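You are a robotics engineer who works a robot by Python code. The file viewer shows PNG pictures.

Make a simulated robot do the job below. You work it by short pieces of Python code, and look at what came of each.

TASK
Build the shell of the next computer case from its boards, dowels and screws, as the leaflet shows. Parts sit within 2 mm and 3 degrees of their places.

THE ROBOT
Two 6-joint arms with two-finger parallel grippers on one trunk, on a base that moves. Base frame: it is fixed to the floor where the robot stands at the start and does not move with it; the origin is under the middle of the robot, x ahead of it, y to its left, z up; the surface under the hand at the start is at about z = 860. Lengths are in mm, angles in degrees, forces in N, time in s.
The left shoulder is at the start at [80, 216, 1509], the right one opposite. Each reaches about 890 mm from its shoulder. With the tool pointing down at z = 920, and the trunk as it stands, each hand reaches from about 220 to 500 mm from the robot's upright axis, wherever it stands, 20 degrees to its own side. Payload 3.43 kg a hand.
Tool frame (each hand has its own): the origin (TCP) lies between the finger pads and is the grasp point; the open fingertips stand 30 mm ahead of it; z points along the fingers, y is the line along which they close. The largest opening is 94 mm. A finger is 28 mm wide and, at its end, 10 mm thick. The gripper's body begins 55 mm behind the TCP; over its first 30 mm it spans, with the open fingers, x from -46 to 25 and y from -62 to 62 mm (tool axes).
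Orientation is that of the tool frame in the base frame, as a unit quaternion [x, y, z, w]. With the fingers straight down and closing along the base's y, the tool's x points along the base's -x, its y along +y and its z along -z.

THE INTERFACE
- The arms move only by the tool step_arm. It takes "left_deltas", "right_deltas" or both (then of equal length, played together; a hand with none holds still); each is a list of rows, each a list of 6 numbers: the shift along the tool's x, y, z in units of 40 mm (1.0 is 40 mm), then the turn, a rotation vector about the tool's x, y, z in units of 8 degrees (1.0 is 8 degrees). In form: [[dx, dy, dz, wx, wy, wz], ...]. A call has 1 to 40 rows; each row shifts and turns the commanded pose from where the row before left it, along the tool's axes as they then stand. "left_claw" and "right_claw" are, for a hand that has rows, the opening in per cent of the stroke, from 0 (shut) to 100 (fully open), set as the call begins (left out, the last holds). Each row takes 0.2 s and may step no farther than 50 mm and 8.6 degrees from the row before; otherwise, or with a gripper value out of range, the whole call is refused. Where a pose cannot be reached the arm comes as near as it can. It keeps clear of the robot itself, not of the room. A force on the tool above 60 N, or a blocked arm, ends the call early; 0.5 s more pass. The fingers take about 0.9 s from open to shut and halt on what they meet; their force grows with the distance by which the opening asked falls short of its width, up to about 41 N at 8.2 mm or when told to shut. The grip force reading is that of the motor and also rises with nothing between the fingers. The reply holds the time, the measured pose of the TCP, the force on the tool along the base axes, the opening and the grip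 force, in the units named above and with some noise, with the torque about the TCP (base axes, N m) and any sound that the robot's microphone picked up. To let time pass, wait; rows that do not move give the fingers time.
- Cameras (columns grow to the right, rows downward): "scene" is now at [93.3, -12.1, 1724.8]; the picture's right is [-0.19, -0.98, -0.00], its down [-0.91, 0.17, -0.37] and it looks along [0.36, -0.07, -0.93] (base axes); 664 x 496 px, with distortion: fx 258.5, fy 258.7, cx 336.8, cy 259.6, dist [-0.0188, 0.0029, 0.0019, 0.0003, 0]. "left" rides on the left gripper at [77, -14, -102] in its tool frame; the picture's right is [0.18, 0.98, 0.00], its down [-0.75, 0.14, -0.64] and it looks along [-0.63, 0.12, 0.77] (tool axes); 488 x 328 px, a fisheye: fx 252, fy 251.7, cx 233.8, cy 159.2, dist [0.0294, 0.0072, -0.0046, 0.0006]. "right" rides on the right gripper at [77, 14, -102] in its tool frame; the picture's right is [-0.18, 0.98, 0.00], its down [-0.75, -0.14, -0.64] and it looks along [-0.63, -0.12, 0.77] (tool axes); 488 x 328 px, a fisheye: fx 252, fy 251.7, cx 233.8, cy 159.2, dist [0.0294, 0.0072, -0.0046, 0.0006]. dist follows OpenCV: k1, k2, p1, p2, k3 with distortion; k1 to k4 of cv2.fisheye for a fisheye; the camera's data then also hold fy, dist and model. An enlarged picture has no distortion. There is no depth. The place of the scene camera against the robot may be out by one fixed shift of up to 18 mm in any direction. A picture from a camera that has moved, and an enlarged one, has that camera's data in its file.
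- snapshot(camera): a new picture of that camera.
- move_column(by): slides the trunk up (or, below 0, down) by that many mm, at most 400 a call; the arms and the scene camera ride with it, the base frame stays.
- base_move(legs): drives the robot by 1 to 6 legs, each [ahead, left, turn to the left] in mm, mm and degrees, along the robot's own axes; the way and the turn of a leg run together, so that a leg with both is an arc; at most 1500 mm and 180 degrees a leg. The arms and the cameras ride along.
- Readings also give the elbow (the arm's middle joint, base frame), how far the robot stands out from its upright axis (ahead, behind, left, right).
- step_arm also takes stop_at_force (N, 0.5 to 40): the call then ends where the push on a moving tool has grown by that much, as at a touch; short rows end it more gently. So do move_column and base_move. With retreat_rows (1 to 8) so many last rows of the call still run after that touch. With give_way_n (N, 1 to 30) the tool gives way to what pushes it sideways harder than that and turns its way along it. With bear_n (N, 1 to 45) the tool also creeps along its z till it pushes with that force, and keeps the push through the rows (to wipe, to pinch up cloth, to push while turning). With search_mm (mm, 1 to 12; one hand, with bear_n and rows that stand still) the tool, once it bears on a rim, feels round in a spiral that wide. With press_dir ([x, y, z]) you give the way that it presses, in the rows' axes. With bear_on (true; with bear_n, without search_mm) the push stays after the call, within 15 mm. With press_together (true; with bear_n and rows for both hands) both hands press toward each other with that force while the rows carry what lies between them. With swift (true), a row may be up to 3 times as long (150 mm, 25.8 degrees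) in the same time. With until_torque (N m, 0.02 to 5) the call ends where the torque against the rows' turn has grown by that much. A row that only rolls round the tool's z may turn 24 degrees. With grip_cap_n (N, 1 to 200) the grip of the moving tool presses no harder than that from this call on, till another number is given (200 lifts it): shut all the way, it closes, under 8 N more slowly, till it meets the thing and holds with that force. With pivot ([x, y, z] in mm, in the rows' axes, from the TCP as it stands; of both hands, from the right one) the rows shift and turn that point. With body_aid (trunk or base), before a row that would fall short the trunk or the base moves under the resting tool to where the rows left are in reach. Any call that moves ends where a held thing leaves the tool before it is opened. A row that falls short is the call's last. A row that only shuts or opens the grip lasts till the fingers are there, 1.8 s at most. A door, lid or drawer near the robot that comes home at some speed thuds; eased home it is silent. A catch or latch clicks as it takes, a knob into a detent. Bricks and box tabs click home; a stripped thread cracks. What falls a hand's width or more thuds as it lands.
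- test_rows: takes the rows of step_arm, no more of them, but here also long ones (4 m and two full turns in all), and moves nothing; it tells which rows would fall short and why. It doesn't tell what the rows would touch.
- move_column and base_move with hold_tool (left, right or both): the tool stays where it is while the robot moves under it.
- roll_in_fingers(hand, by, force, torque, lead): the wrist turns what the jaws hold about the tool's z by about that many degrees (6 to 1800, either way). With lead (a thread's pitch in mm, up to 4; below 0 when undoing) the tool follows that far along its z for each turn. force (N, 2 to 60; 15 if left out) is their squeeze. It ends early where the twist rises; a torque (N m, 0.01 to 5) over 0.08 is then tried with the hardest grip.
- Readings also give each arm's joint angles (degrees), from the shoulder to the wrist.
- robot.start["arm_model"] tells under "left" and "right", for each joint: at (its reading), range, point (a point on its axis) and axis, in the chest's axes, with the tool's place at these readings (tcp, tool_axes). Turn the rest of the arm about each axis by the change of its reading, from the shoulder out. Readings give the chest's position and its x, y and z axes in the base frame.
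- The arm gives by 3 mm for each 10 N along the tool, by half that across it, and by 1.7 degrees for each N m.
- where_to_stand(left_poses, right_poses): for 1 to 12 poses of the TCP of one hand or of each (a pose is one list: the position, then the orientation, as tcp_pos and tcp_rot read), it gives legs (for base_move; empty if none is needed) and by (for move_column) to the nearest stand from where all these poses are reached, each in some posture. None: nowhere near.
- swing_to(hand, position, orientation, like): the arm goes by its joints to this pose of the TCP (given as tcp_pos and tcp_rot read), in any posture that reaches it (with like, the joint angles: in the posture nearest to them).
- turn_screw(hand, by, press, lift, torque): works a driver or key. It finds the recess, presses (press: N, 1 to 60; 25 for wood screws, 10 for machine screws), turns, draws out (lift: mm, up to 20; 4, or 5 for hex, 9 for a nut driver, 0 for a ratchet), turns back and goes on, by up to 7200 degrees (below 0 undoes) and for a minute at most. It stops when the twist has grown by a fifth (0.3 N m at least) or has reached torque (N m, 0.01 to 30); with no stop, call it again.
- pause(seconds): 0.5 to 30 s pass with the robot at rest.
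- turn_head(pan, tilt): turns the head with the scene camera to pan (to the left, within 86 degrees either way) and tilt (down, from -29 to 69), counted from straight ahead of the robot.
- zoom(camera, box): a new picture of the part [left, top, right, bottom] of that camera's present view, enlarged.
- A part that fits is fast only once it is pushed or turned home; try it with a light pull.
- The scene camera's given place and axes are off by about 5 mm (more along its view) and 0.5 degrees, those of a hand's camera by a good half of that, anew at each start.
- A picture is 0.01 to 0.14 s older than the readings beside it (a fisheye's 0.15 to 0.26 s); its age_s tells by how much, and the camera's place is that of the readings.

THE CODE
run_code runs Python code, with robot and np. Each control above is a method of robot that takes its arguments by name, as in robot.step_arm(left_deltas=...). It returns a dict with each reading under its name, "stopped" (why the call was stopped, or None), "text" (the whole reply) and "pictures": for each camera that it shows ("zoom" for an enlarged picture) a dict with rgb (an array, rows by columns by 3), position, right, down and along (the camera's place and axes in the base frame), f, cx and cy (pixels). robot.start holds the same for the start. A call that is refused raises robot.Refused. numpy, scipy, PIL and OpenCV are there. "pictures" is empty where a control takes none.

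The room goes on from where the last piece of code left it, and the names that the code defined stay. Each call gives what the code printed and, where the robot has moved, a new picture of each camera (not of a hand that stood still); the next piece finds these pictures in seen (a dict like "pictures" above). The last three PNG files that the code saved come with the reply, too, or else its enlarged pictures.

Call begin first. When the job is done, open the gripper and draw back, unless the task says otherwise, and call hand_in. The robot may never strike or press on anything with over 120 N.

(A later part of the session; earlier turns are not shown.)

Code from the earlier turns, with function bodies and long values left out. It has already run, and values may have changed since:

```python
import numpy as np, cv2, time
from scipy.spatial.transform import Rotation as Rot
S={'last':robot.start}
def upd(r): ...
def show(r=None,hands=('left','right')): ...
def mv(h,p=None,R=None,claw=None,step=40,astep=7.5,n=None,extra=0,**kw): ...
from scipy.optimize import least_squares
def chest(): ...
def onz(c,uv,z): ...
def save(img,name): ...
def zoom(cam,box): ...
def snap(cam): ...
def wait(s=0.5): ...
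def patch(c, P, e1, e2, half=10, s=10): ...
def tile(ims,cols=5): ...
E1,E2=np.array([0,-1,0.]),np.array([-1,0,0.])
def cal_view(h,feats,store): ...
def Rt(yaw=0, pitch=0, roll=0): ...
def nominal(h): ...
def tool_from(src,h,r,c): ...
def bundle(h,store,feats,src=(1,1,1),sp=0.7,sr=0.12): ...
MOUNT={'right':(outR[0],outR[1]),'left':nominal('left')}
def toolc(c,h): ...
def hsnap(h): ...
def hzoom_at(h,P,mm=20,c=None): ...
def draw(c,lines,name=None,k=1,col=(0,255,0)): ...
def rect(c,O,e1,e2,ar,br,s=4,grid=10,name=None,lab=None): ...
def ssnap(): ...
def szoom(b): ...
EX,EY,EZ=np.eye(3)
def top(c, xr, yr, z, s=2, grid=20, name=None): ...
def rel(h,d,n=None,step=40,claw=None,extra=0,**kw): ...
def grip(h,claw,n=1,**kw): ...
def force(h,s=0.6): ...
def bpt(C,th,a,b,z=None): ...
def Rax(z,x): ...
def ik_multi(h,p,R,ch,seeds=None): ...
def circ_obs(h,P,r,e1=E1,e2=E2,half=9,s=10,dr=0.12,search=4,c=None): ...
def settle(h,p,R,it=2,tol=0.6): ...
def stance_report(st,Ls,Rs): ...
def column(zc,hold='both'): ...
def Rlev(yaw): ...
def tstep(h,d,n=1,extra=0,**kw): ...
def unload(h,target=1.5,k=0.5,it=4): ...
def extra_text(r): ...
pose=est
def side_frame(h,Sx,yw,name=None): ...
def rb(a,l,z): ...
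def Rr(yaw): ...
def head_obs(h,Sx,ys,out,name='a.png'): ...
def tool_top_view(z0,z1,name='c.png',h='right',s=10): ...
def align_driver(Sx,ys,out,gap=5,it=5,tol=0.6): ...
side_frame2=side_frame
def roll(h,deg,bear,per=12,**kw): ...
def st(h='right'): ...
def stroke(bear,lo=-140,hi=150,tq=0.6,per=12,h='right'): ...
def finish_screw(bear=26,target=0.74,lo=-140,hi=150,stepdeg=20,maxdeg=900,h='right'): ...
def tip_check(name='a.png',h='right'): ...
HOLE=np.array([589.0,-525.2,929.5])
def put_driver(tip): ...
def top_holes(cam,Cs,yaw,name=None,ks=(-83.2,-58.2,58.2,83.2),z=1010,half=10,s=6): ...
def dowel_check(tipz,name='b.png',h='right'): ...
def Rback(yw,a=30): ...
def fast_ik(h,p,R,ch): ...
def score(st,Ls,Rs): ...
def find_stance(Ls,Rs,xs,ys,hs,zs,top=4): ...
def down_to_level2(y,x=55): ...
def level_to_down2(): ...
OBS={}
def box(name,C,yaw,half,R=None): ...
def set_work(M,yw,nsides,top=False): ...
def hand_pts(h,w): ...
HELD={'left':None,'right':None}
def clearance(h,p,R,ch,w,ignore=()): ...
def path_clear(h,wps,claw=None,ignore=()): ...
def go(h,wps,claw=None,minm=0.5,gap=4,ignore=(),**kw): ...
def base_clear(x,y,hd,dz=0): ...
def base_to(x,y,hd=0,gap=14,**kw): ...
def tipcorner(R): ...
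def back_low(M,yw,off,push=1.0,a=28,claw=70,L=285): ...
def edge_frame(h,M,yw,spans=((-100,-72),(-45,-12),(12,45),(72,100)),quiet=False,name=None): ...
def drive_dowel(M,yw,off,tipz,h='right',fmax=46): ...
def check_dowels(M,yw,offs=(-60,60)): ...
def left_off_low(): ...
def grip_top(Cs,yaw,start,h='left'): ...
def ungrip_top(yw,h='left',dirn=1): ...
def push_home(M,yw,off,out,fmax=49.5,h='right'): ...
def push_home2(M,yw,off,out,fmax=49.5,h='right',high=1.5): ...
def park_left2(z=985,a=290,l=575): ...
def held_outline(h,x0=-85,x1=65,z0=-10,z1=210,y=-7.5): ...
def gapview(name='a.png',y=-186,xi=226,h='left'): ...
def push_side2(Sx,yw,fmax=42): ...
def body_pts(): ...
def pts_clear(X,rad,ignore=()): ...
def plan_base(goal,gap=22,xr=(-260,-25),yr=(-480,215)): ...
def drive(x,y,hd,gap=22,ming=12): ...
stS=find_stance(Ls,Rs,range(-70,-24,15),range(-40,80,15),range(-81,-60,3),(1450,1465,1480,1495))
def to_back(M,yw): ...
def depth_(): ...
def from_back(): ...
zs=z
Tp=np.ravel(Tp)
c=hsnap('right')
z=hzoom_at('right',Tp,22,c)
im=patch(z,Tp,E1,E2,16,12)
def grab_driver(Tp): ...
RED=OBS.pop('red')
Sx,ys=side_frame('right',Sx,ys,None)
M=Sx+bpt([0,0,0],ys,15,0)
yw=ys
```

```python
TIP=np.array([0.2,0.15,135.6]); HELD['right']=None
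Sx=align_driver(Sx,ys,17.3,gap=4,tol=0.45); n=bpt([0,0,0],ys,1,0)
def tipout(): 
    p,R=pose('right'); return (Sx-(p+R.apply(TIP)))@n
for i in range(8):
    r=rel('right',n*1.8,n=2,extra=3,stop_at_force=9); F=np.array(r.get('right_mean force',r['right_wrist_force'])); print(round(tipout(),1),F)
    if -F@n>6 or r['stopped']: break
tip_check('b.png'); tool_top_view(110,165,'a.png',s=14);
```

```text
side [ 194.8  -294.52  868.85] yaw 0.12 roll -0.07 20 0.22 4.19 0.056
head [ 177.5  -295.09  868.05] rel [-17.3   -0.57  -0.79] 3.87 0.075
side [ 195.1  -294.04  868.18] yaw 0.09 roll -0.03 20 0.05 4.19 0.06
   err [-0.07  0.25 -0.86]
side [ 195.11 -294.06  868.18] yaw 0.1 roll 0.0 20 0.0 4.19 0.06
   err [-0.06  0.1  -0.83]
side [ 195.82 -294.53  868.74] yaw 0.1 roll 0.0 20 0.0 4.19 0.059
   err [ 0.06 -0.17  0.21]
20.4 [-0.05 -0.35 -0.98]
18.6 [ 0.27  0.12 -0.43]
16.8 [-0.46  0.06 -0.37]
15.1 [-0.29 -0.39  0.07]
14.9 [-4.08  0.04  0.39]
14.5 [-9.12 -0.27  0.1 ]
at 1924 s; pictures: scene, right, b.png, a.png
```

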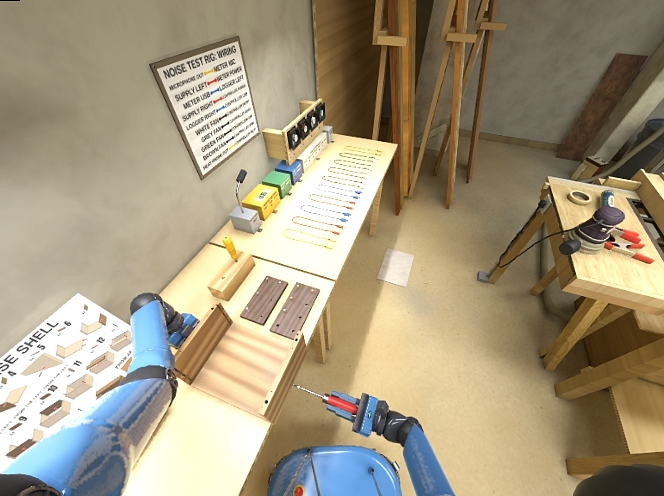

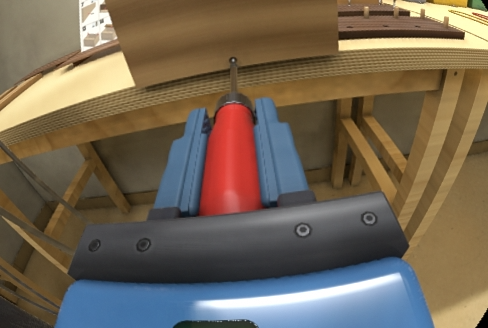

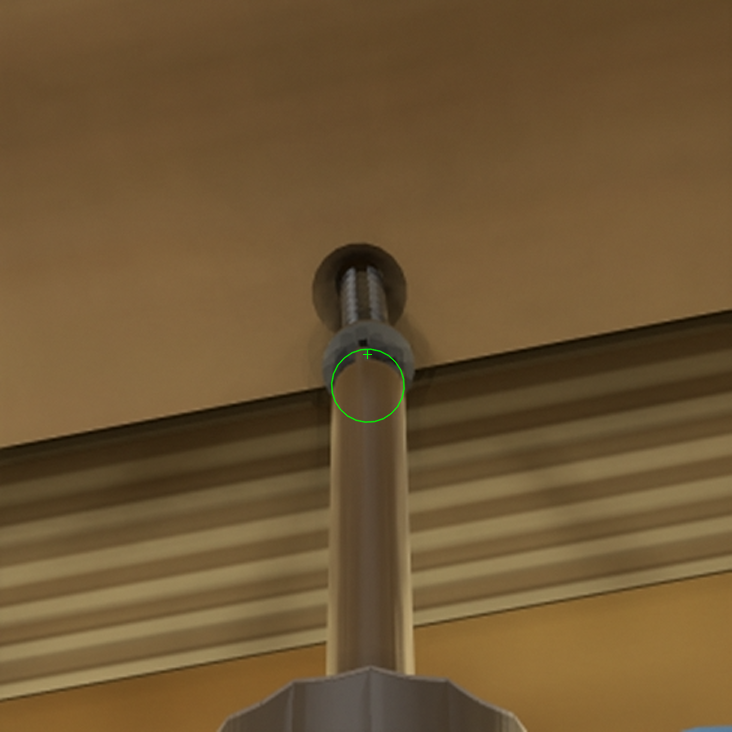

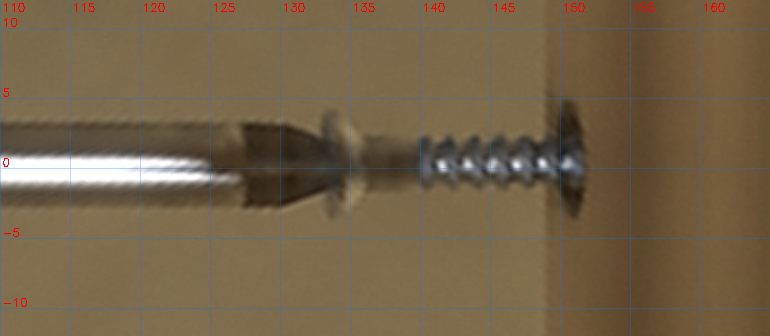

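```python
r=upd(robot.step_arm(right_deltas=[[0]*6]*10,bear_n=25)); st()
q6=S['last']['right_joint angles'][6]; r=roll('right',150-q6,25,12,until_torque=0.7); st()
for i in range(3): r=stroke(25,tq=0.7)
print(S['last']['left_wrist_force'],pose('left')[0]); tool_top_view(110,165,'a.png',s=14);
```

```text
t 1925.9 tip [ 187.15 -294.03  866.48] z [1.0, -0.004, 0.007] F [-23.6, -0.9, -0.1] tq -0.01 q6 40.9  
  t 1928.4 tip [ 188.36 -293.27  866.71] z [1.0, -0.0, 0.007] F [-25.3, -0.7, 0.7] tq -0.10 q6 149.9  
  t 1938.5 tip [ 190.29 -292.99  867.32] z [1.0, -0.003, 0.011] F [-24.5, -0.5, 2.1] tq -0.11 q6 149.0  
  t 1948.6 tip [ 191.53 -293.56  867.83] z [1.0, -0.004, 0.011] F [-24.1, 0.6, 1.2] tq -0.15 q6 149.6  
  t 1958.4 tip [ 193.67 -294.13  867.89] z [1.0, -0.004, 0.009] F [-23.8, 0.1, 0.3] tq -0.19 q6 149.2  
[20.3, -0.3, -0.9] [ 527.3  -296.66  899.41]
at 1958 s; pictures: scene, right, left, a.png
```

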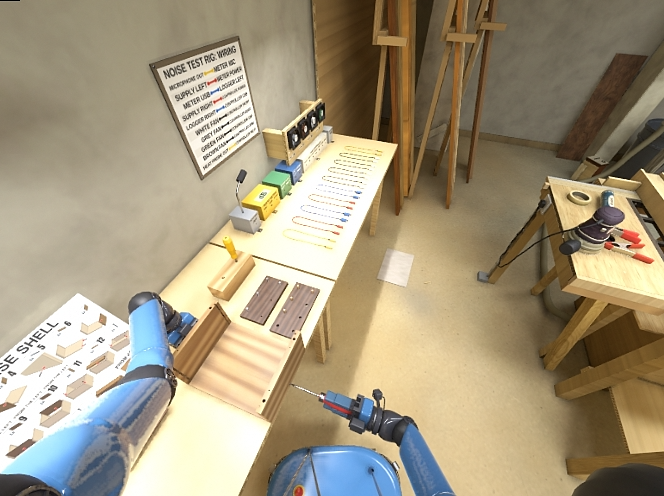

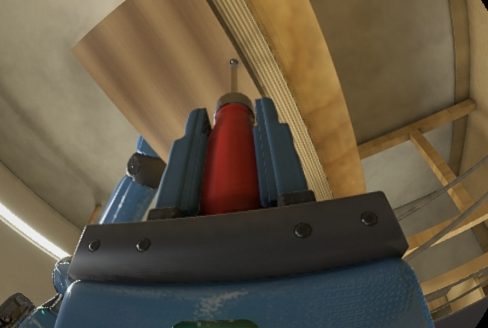

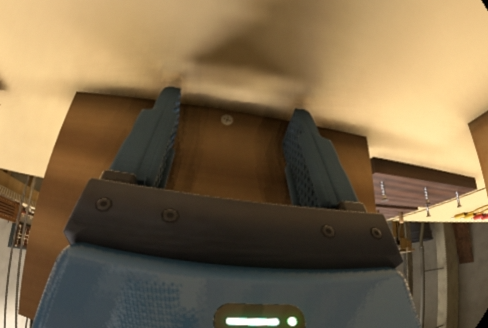

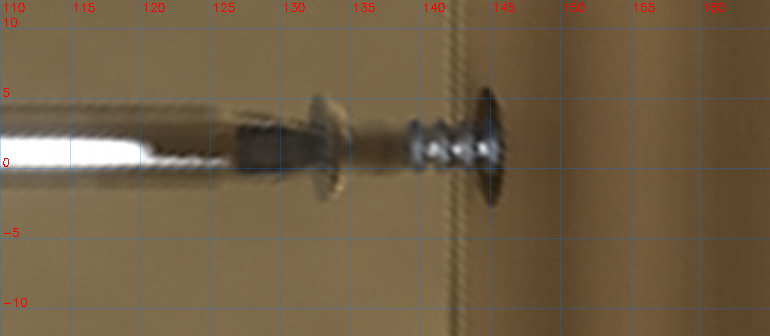

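```python
for i in range(6):
    r=stroke(25,tq=0.7)
    if r['stopped'] or extra_text(r): break
print(S['last']['left_wrist_force'],pose('left')[0]); tool_top_view(110,165,'a.png',s=14);
```

```text
t 1968.3 tip [ 194.6  -293.52  867.52] z [1.0, -0.005, 0.011] F [-24.6, -0.4, 1.2] tq -0.23 q6 149.2  
  t 1978.3 tip [ 196.07 -293.35  867.81] z [1.0, -0.003, 0.013] F [-24.2, -0.9, 1.4] tq -0.24 q6 148.6  
  t 1988.3 tip [ 197.17 -293.59  867.66] z [1.0, -0.001, 0.014] F [-25.1, -0.7, 1.8] tq -0.26 q6 148.6  
  t 1999.2 tip [ 199.03 -293.81  867.65] z [1.0, -0.004, 0.01] F [-24.6, 0.3, 0.2] tq -0.28 q6 148.7  
  t 2009.5 tip [ 201.33 -293.95  867.71] z [1.0, -0.005, 0.012] F [-24.2, -0.3, 0.9] tq -0.33 q6 148.5  
  t 2021.4 tip [ 202.39 -292.69  867.59] z [1.0, 0.0, 0.011] F [-24.1, 0.0, 1.3] tq -0.32 q6 149.0  
[22.1, -0.6, 0.0] [ 528.41 -296.09  900.14]
at 2021 s; pictures: scene, right, a.png
```

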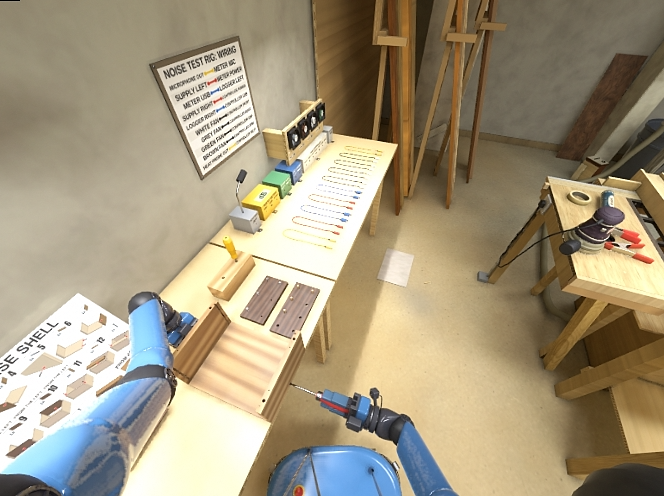

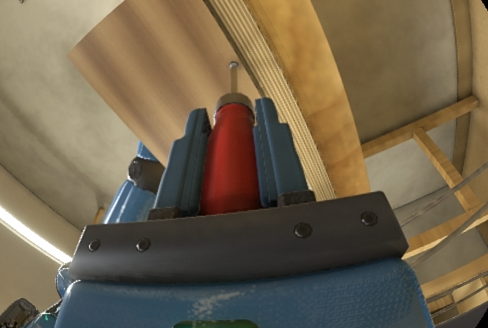

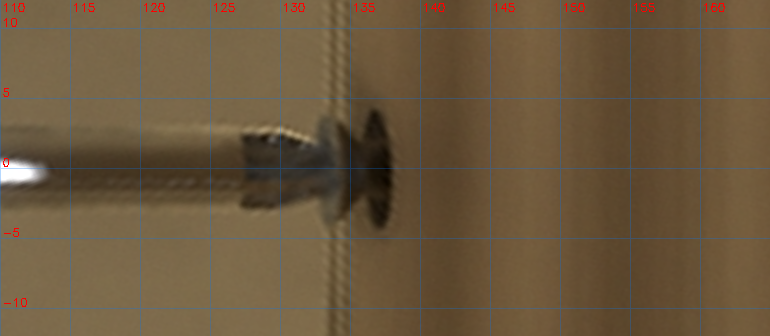

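```python
r=stroke(25,tq=0.65)
finish_screw()
tool_top_view(110,165,'a.png',s=14);
```

```text
t 2032.5 tip [ 204.45 -294.19  867.73] z [1.0, -0.006, 0.01] F [-25.1, -0.4, 2.1] tq -0.40 q6 149.1  
520 ['back', 0.39, 0.37, 0.43, 0.41, 0.45, 0.4, 0.4, 0.41, 0.42, 0.41, 0.37, 0.06, 0.38, 0.43, 'back', 0.47, 0.45, 0.05, 0.46, 0.39, 0.42, 0.43, 0.45, 0.43, 0.5, 0.46, 0.9]
  t 2069.1 tip [ 207.84 -292.4   866.53] z [1.0, 0.002, 0.01] F [-47.0, 0.2, -0.3] tq -0.90 q6 100.0
at 2070 s; pictures: scene, right, a.png
```

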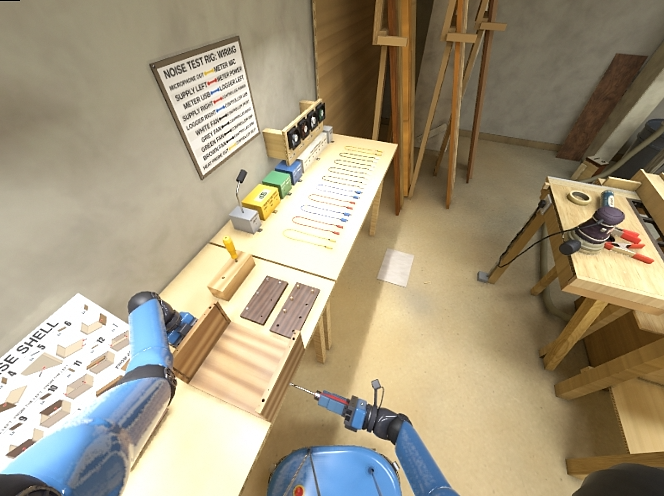

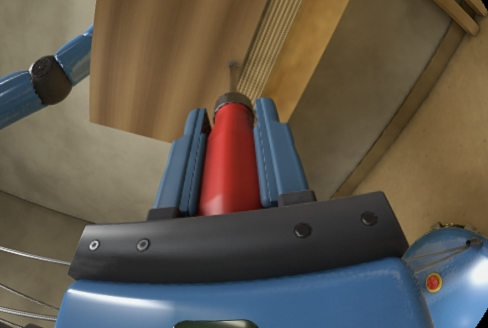

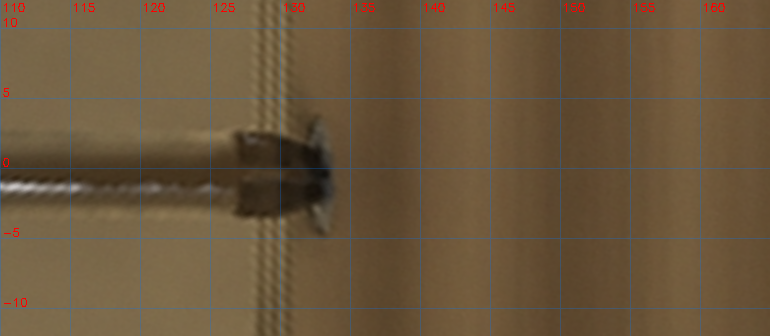

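```python
r=upd(robot.step_arm(right_deltas=[[0,0,-0.05,0,0,-0.6]]*3)); st()
tstep('right',[0,0,-22],11); st(); tstep('right',[0,0,-22],3)
go('right',((20,-294.5,872),Rlev(0)),gap=2); wait()
Sx,ys=side_frame2('right',[196,-294,867.8],0); o=head_obs('right',Sx,ys,0,'a.png')
c=hsnap('left'); z=hzoom_at('left',[496,-295,867.5],15,c); save(z['rgb'],'b.png'); show()
```

```text
t 2071.0 tip [ 206.12 -292.99  866.52] z [1.0, -0.002, -0.001] F [-12.6, -0.1, 0.1] tq 0.00 q6 87.6  
  t 2073.4 tip [ 189.35 -294.85  866.69] z [1.0, -0.002, -0.003] F [-0.2, 0.4, -1.8] tq -0.02 q6 89.1  
side [ 195.99 -294.23  868.56] yaw 0.33 roll 0.02 20 0.05 3.84 0.075
head [ 195.99 -294.23  868.57] rel [-0.    0.    0.01] 3.85 0.069
t 2076.6 stopped: None
  left [522.2, -295.8, 896.4] x [0.886, 0.004, -0.464] z [-0.464, -0.007, -0.886] F [5.4, -0.3, 0.5] T [-0.03, -0.1, 0.03] w 66.3 g 0.1
  right [19.5, -292.1, 872.7] x [-0.003, -0.001, 1.0] z [1.0, 0.001, 0.003] F [-0.6, 0.3, -0.9] T [0.06, -0.01, 0.0] w 26.4 g 41.0
at 2077 s; pictures: scene, right, left, a.png, b.png
```

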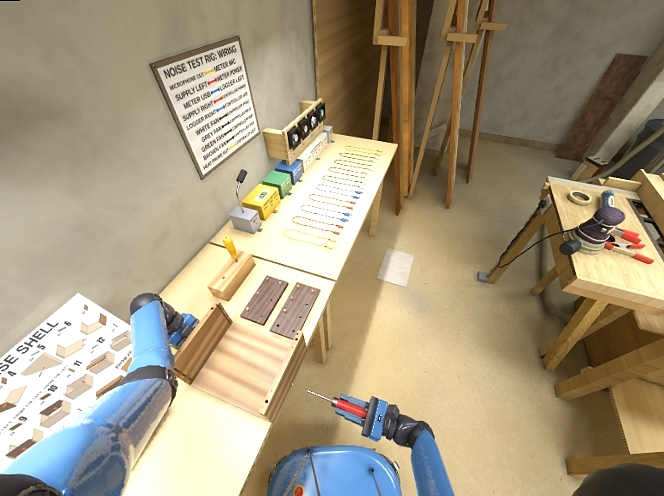

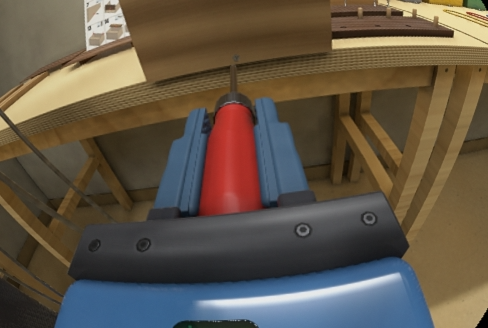

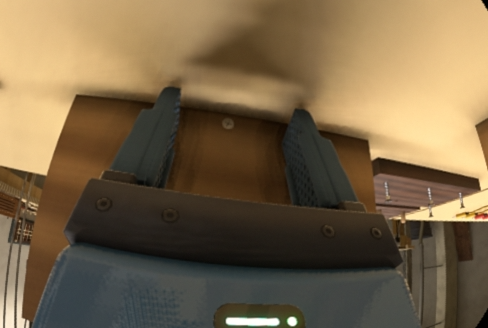

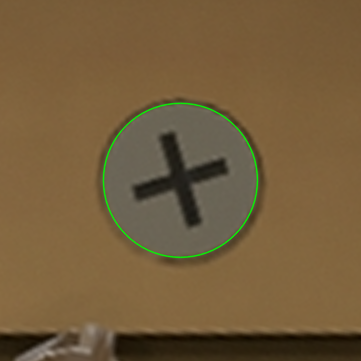

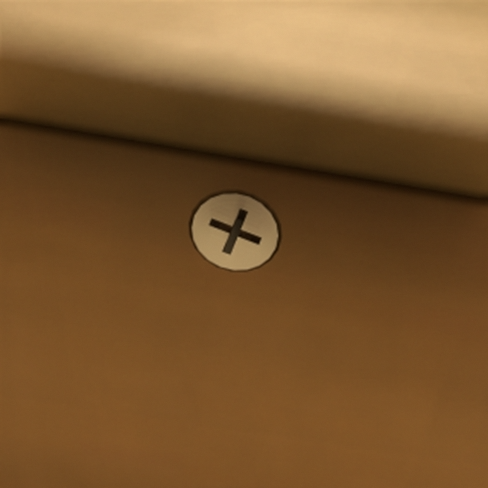

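```python
OBS.pop('screwout',None); M=Sx+bpt([0,0,0],ys,15,0); yw=ys; set_work(M,yw,['far','near'])
HELD['right']=np.array([[0,0,z] for z in range(40,137,12)],float)
from_back()
level_to_down2(); go('right',[(rb(340,-280,945),Rr(-10))]); column(1505,None); go('right',(rb(460,-400,1050),Rr(0)))
drive(-90,-270,0)
go('right',[((520,-545,1088),Rt(-80)),((588.6,-525.2,1092),Rt(-90))]); wait()
o=circ_obs('right',HOLE,4.6,half=12,s=10,dr=0.25,search=5); print(o['P'],o['r'],o['sc']); save(o['im'],'a.png'); tip_check('b.png');
```

```text
column [-39.9, -9.5, 1502.4] None 
path [(-90.0, -270.0, -69.0), (-90, -270, 0), (-90, -270, 0)] 22
base [ -88.3 -270.2  -68.9] [-90.8, -274.0, -68.9]
base [ -90.7 -271.5   -2.8] [-89.0, -271.0, -2.7]
base [ -90.5 -269.9   -0. ] [-94.6, -269.9, -0.1]
[ 589.06 -524.45  929.5 ] 5.481939769231567 0.07586491107940674
at 2113 s; pictures: scene, right, left, a.png, b.png
```

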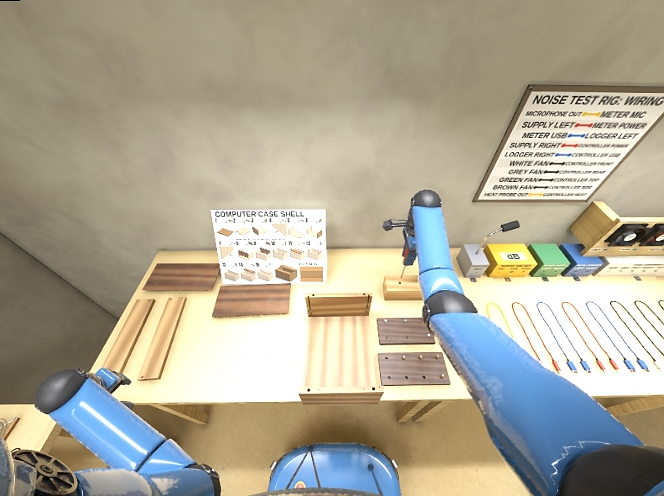

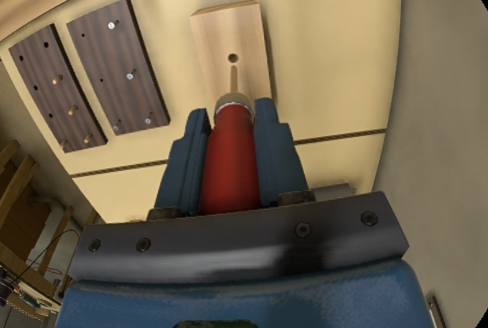

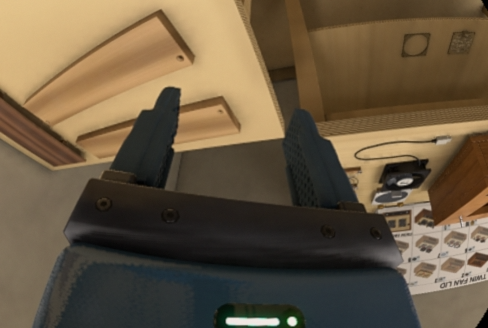

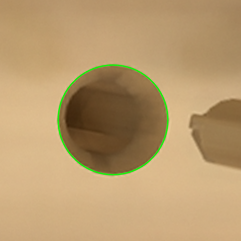

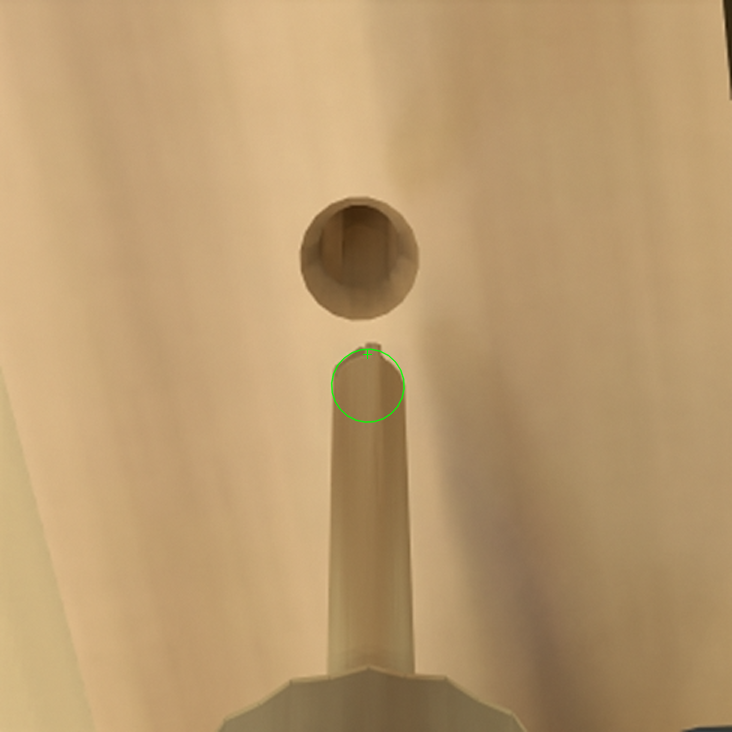

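```python
HELD['right']=None
put_driver(np.array([0.7,0.4,135.6])); OBS['red']=RED
go('right',[((500,-545,1090),Rt(-80)),((400,-570,1020),Rt(-30)),(rb(330,-300,950),Rr(0))]); wait()
c=ssnap(); z=szoom([210,222,275,287]); save(z['rgb'],'a.png'); z=szoom([265,222,330,287]); save(z['rgb'],'b.png')
```

```text
[ 0.04  0.34 -1.  ] [ 588.62 -525.47 1009.56]
  > stopped in row 10 (right hand): the force on the tool changed by as much as was asked; the commanded pose now lies on the row's line, as far along as the tool got 
[0.17 0.31 0.99] [ 588.43 -525.62 1001.48]
  grip right 51.8 0.1
at 2136 s; pictures: scene, right, a.png, b.png
```

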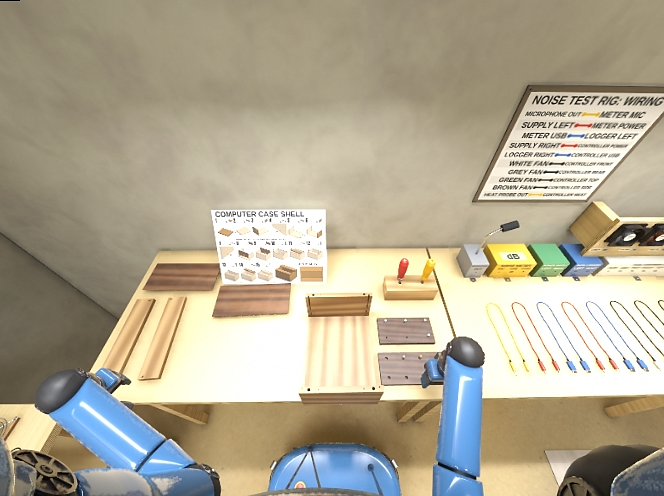

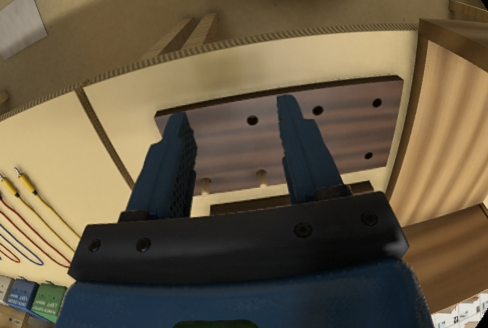

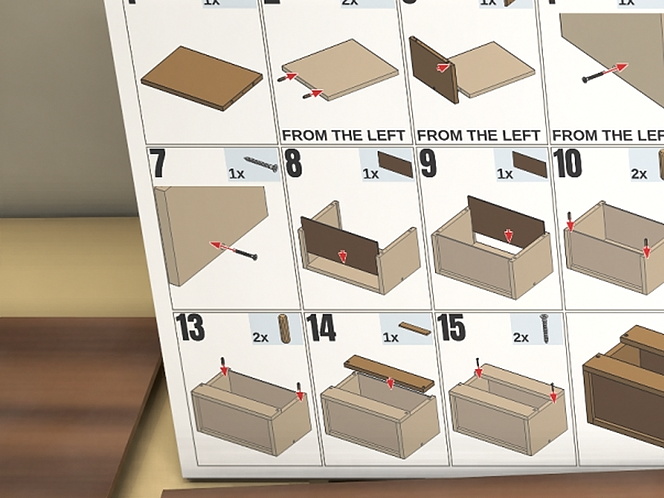

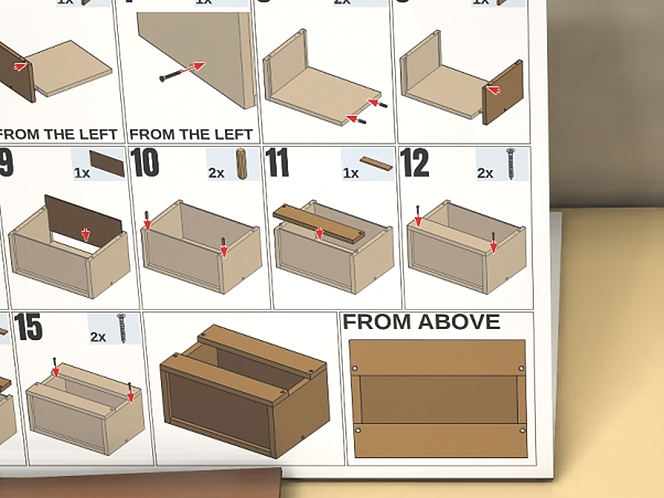

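```python
Cs,ys_=top_holes('scene',(488.5,-293),90.3,'a.png'); Cn,yn=top_holes('scene',(203.5,-294),90.3,None)
tt=bpt([0,0,0],ys_,1,0); featsL=[(Cs+tt*a,3.95 if abs(a)>70 else 1.25) for a in(-83.2,-58.2,58.2,83.2)]
ch=chest(); views=[]
for yaw,pitch,roll,d,hgt in [(-90,0,0,(0,5),1085),(-90,0,0,(15,20),1125),(-130,0,0,(20,10),1100),(-50,0,0,(-15,10),1090),(0,10,0,(-30,0),1100),(-90,0,20,(-40,0),1090),(-90,20,0,(0,40),1090),(35,10,0,(-15,-10),1095),(-160,0,0,(25,0),1095)]:
    R=Rt(yaw,pitch,roll); p=np.array([Cs[0]+d[0],Cs[1]+d[1],hgt]); s_=[(q.round().astype(int).tolist(),round(m)) for q,m in ik_multi('left',p,R,ch) if m>0]
    print(yaw,pitch,roll,p.round(),s_,clearance('left',p,R,ch,94)); views.append((p,R))
```

```text
top [ 489.26 -292.56 1010.  ] 90.27 scale 1.0015 4
top [ 204.21 -293.93 1010.  ] 90.24 scale 1.0031 4
-90 0 0 [ 489. -288. 1085.] [([-25, 35, 0, 72, 0, -107, -65], 8)] (59.294396490827104, 'far')
-90 0 0 [ 504. -273. 1125.] [([-23, 38, 0, 74, 0, -112, -67], 3)] (88.1953886477901, 'far')
-130 0 0 [ 509. -283. 1100.] [([-24, 39, 0, 69, 0, -107, -106], 8)] (59.99999999999997, 'far')
-50 0 0 [ 474. -283. 1090.] [([-25, 33, 0, 77, 0, -110, -25], 5)] (50.31005714435964, 'far')
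0 10 0 [ 459. -293. 1100.] [([-29, 27, 0, 89, -5, -107, 27], 8)] (62.58429817139041, 'far')
-90 0 20 [ 449. -293. 1090.] [([-31, 20, 0, 96, -10, -99, -62], 16)] (68.3109221404289, 'far')
-90 20 0 [ 489. -253. 1090.] [([-14, 29, 0, 82, 20, -105, -69], 10), ([-14, 29, 0, 82, -160, 105, 111], 4)] (60.75508169083161, 'far')
35 10 0 [ 474. -303. 1095.] [([-31, 32, 0, 80, -10, -107, 62], 8)] (53.02469292229668, 'far')
-160 0 0 [ 514. -293. 1095.] [([-24, 40, 0, 65, 0, -105, -136], 10)] (54.99999999999997, 'far')
at 2136 s; pictures: a.png
```

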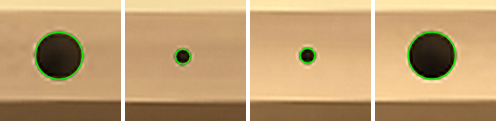

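```python
storeL=[]; ims=[]
go('left',[((370,130,1040),Rt(20,10)),((490,-120,1085),Rt(-60))],claw=100)
order=[0,1,2,8,6,5,3,4,7]
for k in order:
    go('left',views[k]); ims+=cal_view('left',featsL,storeL)
save(tile(ims,8),'a.png')
storeL=[v for v in storeL if v['ob']]
tL,ML,FL=bundle('left',storeL,featsL)
```

```text
[485.1, -285.9, 1085.6] [(0, np.float64(3.91), 0.079), (1, np.float64(1.26), 0.08), (2, np.float64(1.28), 0.08)]
[504.1, -273.2, 1123.9] [(0, np.float64(3.91), 0.079), (1, np.float64(1.25), 0.08), (2, np.float64(1.28), 0.08)]
[510.6, -283.2, 1098.8] [(0, np.float64(3.92), 0.079), (1, np.float64(1.26), 0.08), (2, np.float64(1.28), 0.08), (3, np.float64(3.96), 0.079)]
[513.8, -293.2, 1094.2] [(0, np.float64(3.91), 0.079), (1, np.float64(1.26), 0.08), (2, np.float64(1.27), 0.08), (3, np.float64(3.93), 0.079)]
[491.4, -251.8, 1090.7] [(0, np.float64(3.88), 0.079), (1, np.float64(1.25), 0.079), (2, np.float64(1.28), 0.08)]
[447.7, -292.2, 1088.4] [(0, np.float64(3.91), 0.079), (1, np.float64(1.27), 0.08), (2, np.float64(1.29), 0.08)]
[475.5, -282.7, 1090.0] [(0, np.float64(3.9), 0.079), (1, np.float64(1.26), 0.079), (2, np.float64(1.28), 0.08), (3, np.float64(3.94), 0.079)]
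[458.6, -292.2, 1100.8] [(0, np.float64(3.92), 0.079), (1, np.float64(1.27), 0.08), (2, np.float64(1.26), 0.08), (3, np.float64(3.9), 0.079)]
[474.1, -302.3, 1096.2] [(0, np.float64(3.94), 0.079), (1, np.float64(1.28), 0.08), (2, np.float64(1.26), 0.08), (3, np.float64(3.92), 0.079)]
dt [-1.25 -0.96  2.31] +- [1.74 1.38 4.08] drot [-0.27  0.19 -0.15] +- [0.19 0.49 0.52] rms 0.008789808015987248
[[ 488.69 -375.84 1009.2 ]
 [ 488.58 -351.05 1009.21]
 [ 488.05 -236.02 1009.25]
 [ 487.93 -211.24 1009.28]]
0 ('tcp', array([-1.83,  0.44, -0.45])) ('fk', array([ 0.48, -0.45,  0.99])) ('cam', array([ 0.44, -0.36,  0.1 ])) [ 0.01 -0.01  0.04]
1 ('tcp', array([ 0.26,  0.22, -0.63])) ('fk', array([-1.61,  0.27, -0.54])) ('cam', array([0.76, 0.7 , 0.72])) [-0.03 -0.01  0.04]
2 ('tcp', array([ 0.19, -0.17, -0.83])) ('fk', array([-1.57, -0.22, -0.08])) ('cam', array([1.26, 0.22, 1.12])) [ 0.01 -0.    0.  ]
3 ('tcp', array([-0.06, -0.52, -0.3 ])) ('fk', array([-1.3 , -0.05, -0.12])) ('cam', array([ 1.62, -1.01,  0.3 ])) [ 0.01  0.   -0.06]
4 ('tcp', array([ 0.6 , -0.08,  0.61])) ('fk', array([-1.2 , -0.08,  0.17])) ('cam', array([-0.24,  0.42,  0.29])) [ 0.03 -0.01  0.01]
5 ('tcp', array([-0.85, -0.35, -0.47])) ('fk', array([-0.21, -0.36, -0.03])) ('cam', array([1.05, 0.52, 0.44])) [-0.01 -0.    0.03]
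6 ('tcp', array([ 1.23,  0.64, -0.71])) ('fk', array([-0.12,  0.43, -0.5 ])) ('cam', array([ 0.78,  0.75, -0.14])) [-0.05  0.02 -0.02]
7 ('tcp', array([-0.37,  0.75,  0.65])) ('fk', array([-0.91,  0.  , -0.91])) ('cam', array([ 0.53, -1.57, -0.1 ])) [ 0.01 -0.01  0.01]
8 ('tcp', array([1.01, 0.23, 0.45])) ('fk', array([-0.44,  0.39, -0.73])) ('cam', array([ 0.66, -0.7 ,  0.67])) [ 0.01  0.02 -0.04]
at 2161 s; pictures: scene, left, a.png
```

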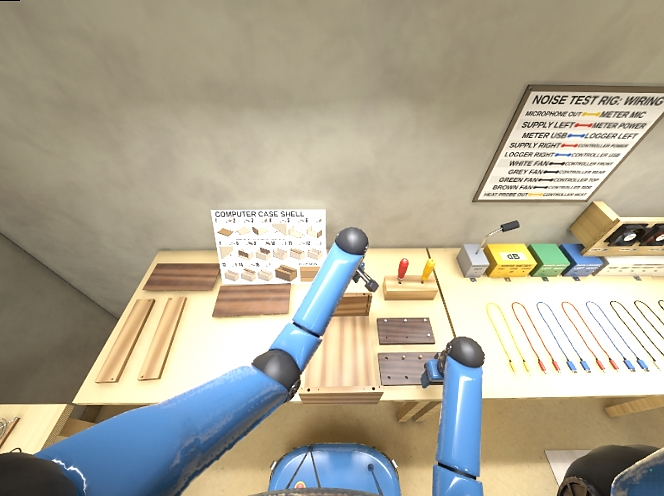

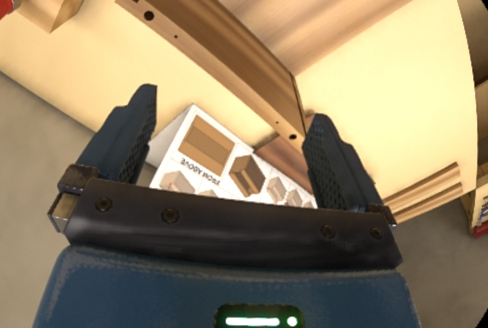

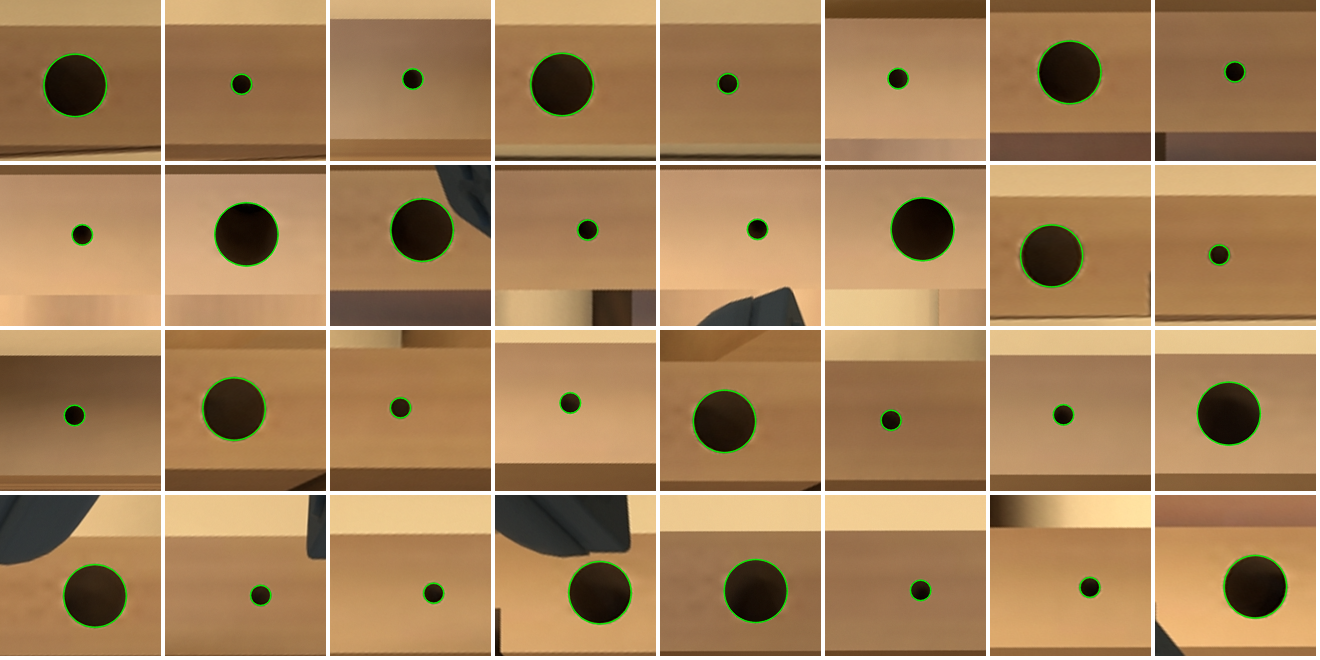

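```python
def bundle2(h,store,C0,y0,src=(1.3,0.8,1),sp=0.7,sr=0.12):
    t0,M0=nominal(h); nv=len(store); data=[];base={}
    for vi,v in enumerate(store):
        for k,c,uv,*_ in v['ob']:
            d=np.array([(uv[0]-c['cx'])/c['f'],(uv[1]-c['cy'])/c['f'],1]); d/=np.linalg.norm(d)
            base[vi]=tool_from(src,h,v['r'],c); data.append((vi,k,d))
    def res(x):
        t=t0+x[:3];M_=M0@Rot.from_rotvec(x[3:6]/100).as_matrix(); D=x[12:].reshape(nv,6);o=[]
        tt=np.array([np.cos(np.radians(x[9])),np.sin(np.radians(x[9])),0]); F=[x[6:9]+tt*a for a in(-x[10],-x[10]+x[11],x[10]-x[11],x[10])]
        Rs=Rot.from_rotvec(np.radians(D[:,3:])).as_matrix()
        for vi,k,d in data:
            p,Rm=base[vi]; X=M_.T@((Rs[vi]@Rm).T@(F[k]-p-D[vi,:3])-t); o.append((X-d*(d@X))/0.05)
        return np.r_[np.ravel(o),(D[:,:3]/sp).ravel(),(D[:,3:]/sr).ravel(),(x[8]-1010)/0.3,(x[10]-83.2)/0.15,(x[11]-25)/0.1,x[:3]/2.5,x[3:6]/0.6]
    s=least_squares(res,np.r_[np.zeros(6),C0,y0,83.2,25,np.zeros(6*nv)]); sd=np.sqrt(np.diag(np.linalg.pinv(s.jac.T@s.jac)))
    print('dt',s.x[:3],'+-',sd[:3],'drot',np.degrees(s.x[3:6]/100),'+-',np.degrees(sd[3:6]/100),s.x[6:12],'cost',s.cost)
    return t0+s.x[:3],M0@Rot.from_rotvec(s.x[3:6]/100).as_matrix()
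tL,ML=bundle2('left',storeL,Cs,ys_)
MOUNT_L0=MOUNT['left']; MOUNT['left']=(tL,ML)
# gripper's own screws, seen by both cameras, on the plane x=25 of the tool
ims=[]
for h in('right','left'):
    c=toolc(snap(h),h); z=toolc(zoom(h,[60,150,420,290]),h); ims.append(rect(z,[25,0,0],EY,EZ,(-60,60),(-85,-45),7,5))
save(tile(ims,1),'a.png')
```

```text
dt [-0.26 -0.64 -0.43] +- [0.46 0.67 0.55] drot [-0.27  0.03 -0.03] +- [0.1  0.21 0.21] [ 488.28 -293.5  1009.97   90.07   83.16   25.04] cost 4.465140029665891
at 2161 s; pictures: a.png
```

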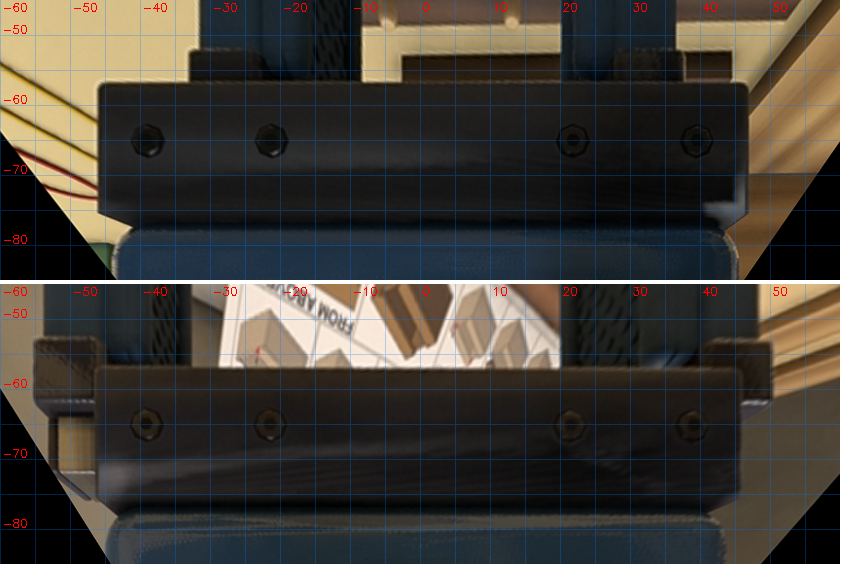

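```python
def Rs_(al,yaw=0,cam=1): 
    a=np.radians(al); return Rot.from_euler('z',yaw,degrees=True)*Rax([np.cos(a),0,-np.sin(a)],[0,cam,0])
def tcp_for(Q,R,w,cam=1): return np.array(Q,float)-R.apply([0,-cam*w/2,30])
for (ex,ey) in ((490,35),(595,350)):
  for cam in (1,-1):
    R=Rs_(20,0,cam); Ls=[(tcp_for((ex-40,ey,872),R,94,cam),R),(tcp_for((ex+20,ey,872),R,94,cam),R),((ex-10,ey,1000),R),((ex-30,ey,1030),Rs_(55,0,cam))]
    print(ex,ey,cam); s_=find_stance(Ls,[],range(-250,-24,45),range(-300,216,50),range(-30,31,15),(1250,1300,1350,1400),top=3); stance_report(s_,Ls,[])
go('left',[((480,-150,1085),Rt(-30)),((470,30,1040),Rt(-90))]); wait()
c=hsnap('left'); top(c,(470,660),(-130,200),879,3,10,'a.png');
```

```text
490 35 1
   [20.7, -25.0, 200.0, 0.0, 1400.0]
   [19.7, -25.0, 200.0, 15.0, 1350.0]
   [19.4, -25.0, 150.0, 0.0, 1400.0]
(-25, 200, 0, 1400)
   l [438.0, 35.0, 926.0] [([-63, 12, 74, -69, -64, -6], 44)] wrist(robot) [270.0, -165.0]
   l [498.0, 35.0, 926.0] [([-57, 17, 67, -70, -57, -6], 50)] wrist(robot) [330.0, -165.0]
   l [480, 35, 1000] [([-59, 15, 84, -63, -64, -21], 48), ([-59, 15, 84, 117, 64, 159], 13)] wrist(robot) [312.0, -165.0]
   l [460, 35, 1030] [([-53, 24, 94, -27, -94, -45], 21), ([-53, 24, 94, 153, 94, 135], 11)] wrist(robot) [367.0, -165.0]
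490 35 -1
   [20.7, -25.0, 200.0, 0.0, 1400.0]
   [19.7, -25.0, 200.0, 15.0, 1350.0]
   [19.4, -25.0, 150.0, 0.0, 1400.0]
(-25, 200, 0, 1400)
   l [438.0, 35.0, 926.0] [([-63, 12, 74, 111, 64, -6], 44)] wrist(robot) [270.0, -165.0]
   l [498.0, 35.0, 926.0] [([-57, 17, 67, 110, 57, -6], 50)] wrist(robot) [330.0, -165.0]
   l [480, 35, 1000] [([-59, 15, 84, 117, 64, -21], 47), ([-59, 15, 84, -63, -64, 159], 13)] wrist(robot) [312.0, -165.0]
   l [460, 35, 1030] [([-53, 24, 94, -27, -94, 135], 21), ([-53, 24, 94, 153, 94, -45], 11)] wrist(robot) [367.0, -165.0]
595 350 1
   [19.0, -70.0, -250.0, -15.0, 1300.0]
   [18.5, -160.0, -200.0, -30.0, 1250.0]
   [18.2, -70.0, -250.0, 0.0, 1250.0]
(-70, -250, -15, 1300)
   l [543.0, 350.0, 926.0] [([70, 24, 74, 61, -61, -158], 14), ([70, 24, 74, -119, 61, 22], 37)] wrist(robot) [251.0, 688.0]
   l [603.0, 350.0, 926.0] [([65, 31, 63, 62, -55, -159], 13), ([65, 31, 63, -118, 55, 21], 42)] wrist(robot) [309.0, 704.0]
   l [585, 350, 1000] [([66, 30, 78, 55, -63, -146], 26), ([66, 30, 78, -125, 63, 34], 39)] wrist(robot) [291.0, 699.0]
   l [565, 350, 1030] [([62, 43, 79, 25, -96, -129], 19), ([62, 43, 79, -155, 96, 51], 9)] wrist(robot) [344.0, 713.0]
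595 350 -1
   [19.0, -70.0, -250.0, -15.0, 1300.0]
   [18.5, -160.0, -200.0, -30.0, 1250.0]
   [18.2, -70.0, -250.0, 0.0, 1250.0]
(-70, -250, -15, 1300)
   l [543.0, 350.0, 926.0] [([70, 24, 74, 61, -61, 22], 37), ([70, 24, 74, -119, 61, -158], 14)] wrist(robot) [251.0, 688.0]
   l [603.0, 350.0, 926.0] [([65, 31, 63, 62, -55, 21], 42), ([65, 31, 63, -118, 55, -159], 13)] wrist(robot) [309.0, 704.0]
   l [585, 350, 1000] [([66, 30, 78, 55, -63, 34], 41), ([66, 30, 78, -125, 63, -146], 26)] wrist(robot) [291.0, 699.0]
   l [565, 350, 1030] [([62, 43, 79, 25, -96, 51], 19), ([62, 43, 79, -155, 96, -129], 9)] wrist(robot) [344.0, 713.0]
at 2166 s; pictures: scene, left, a.png
```

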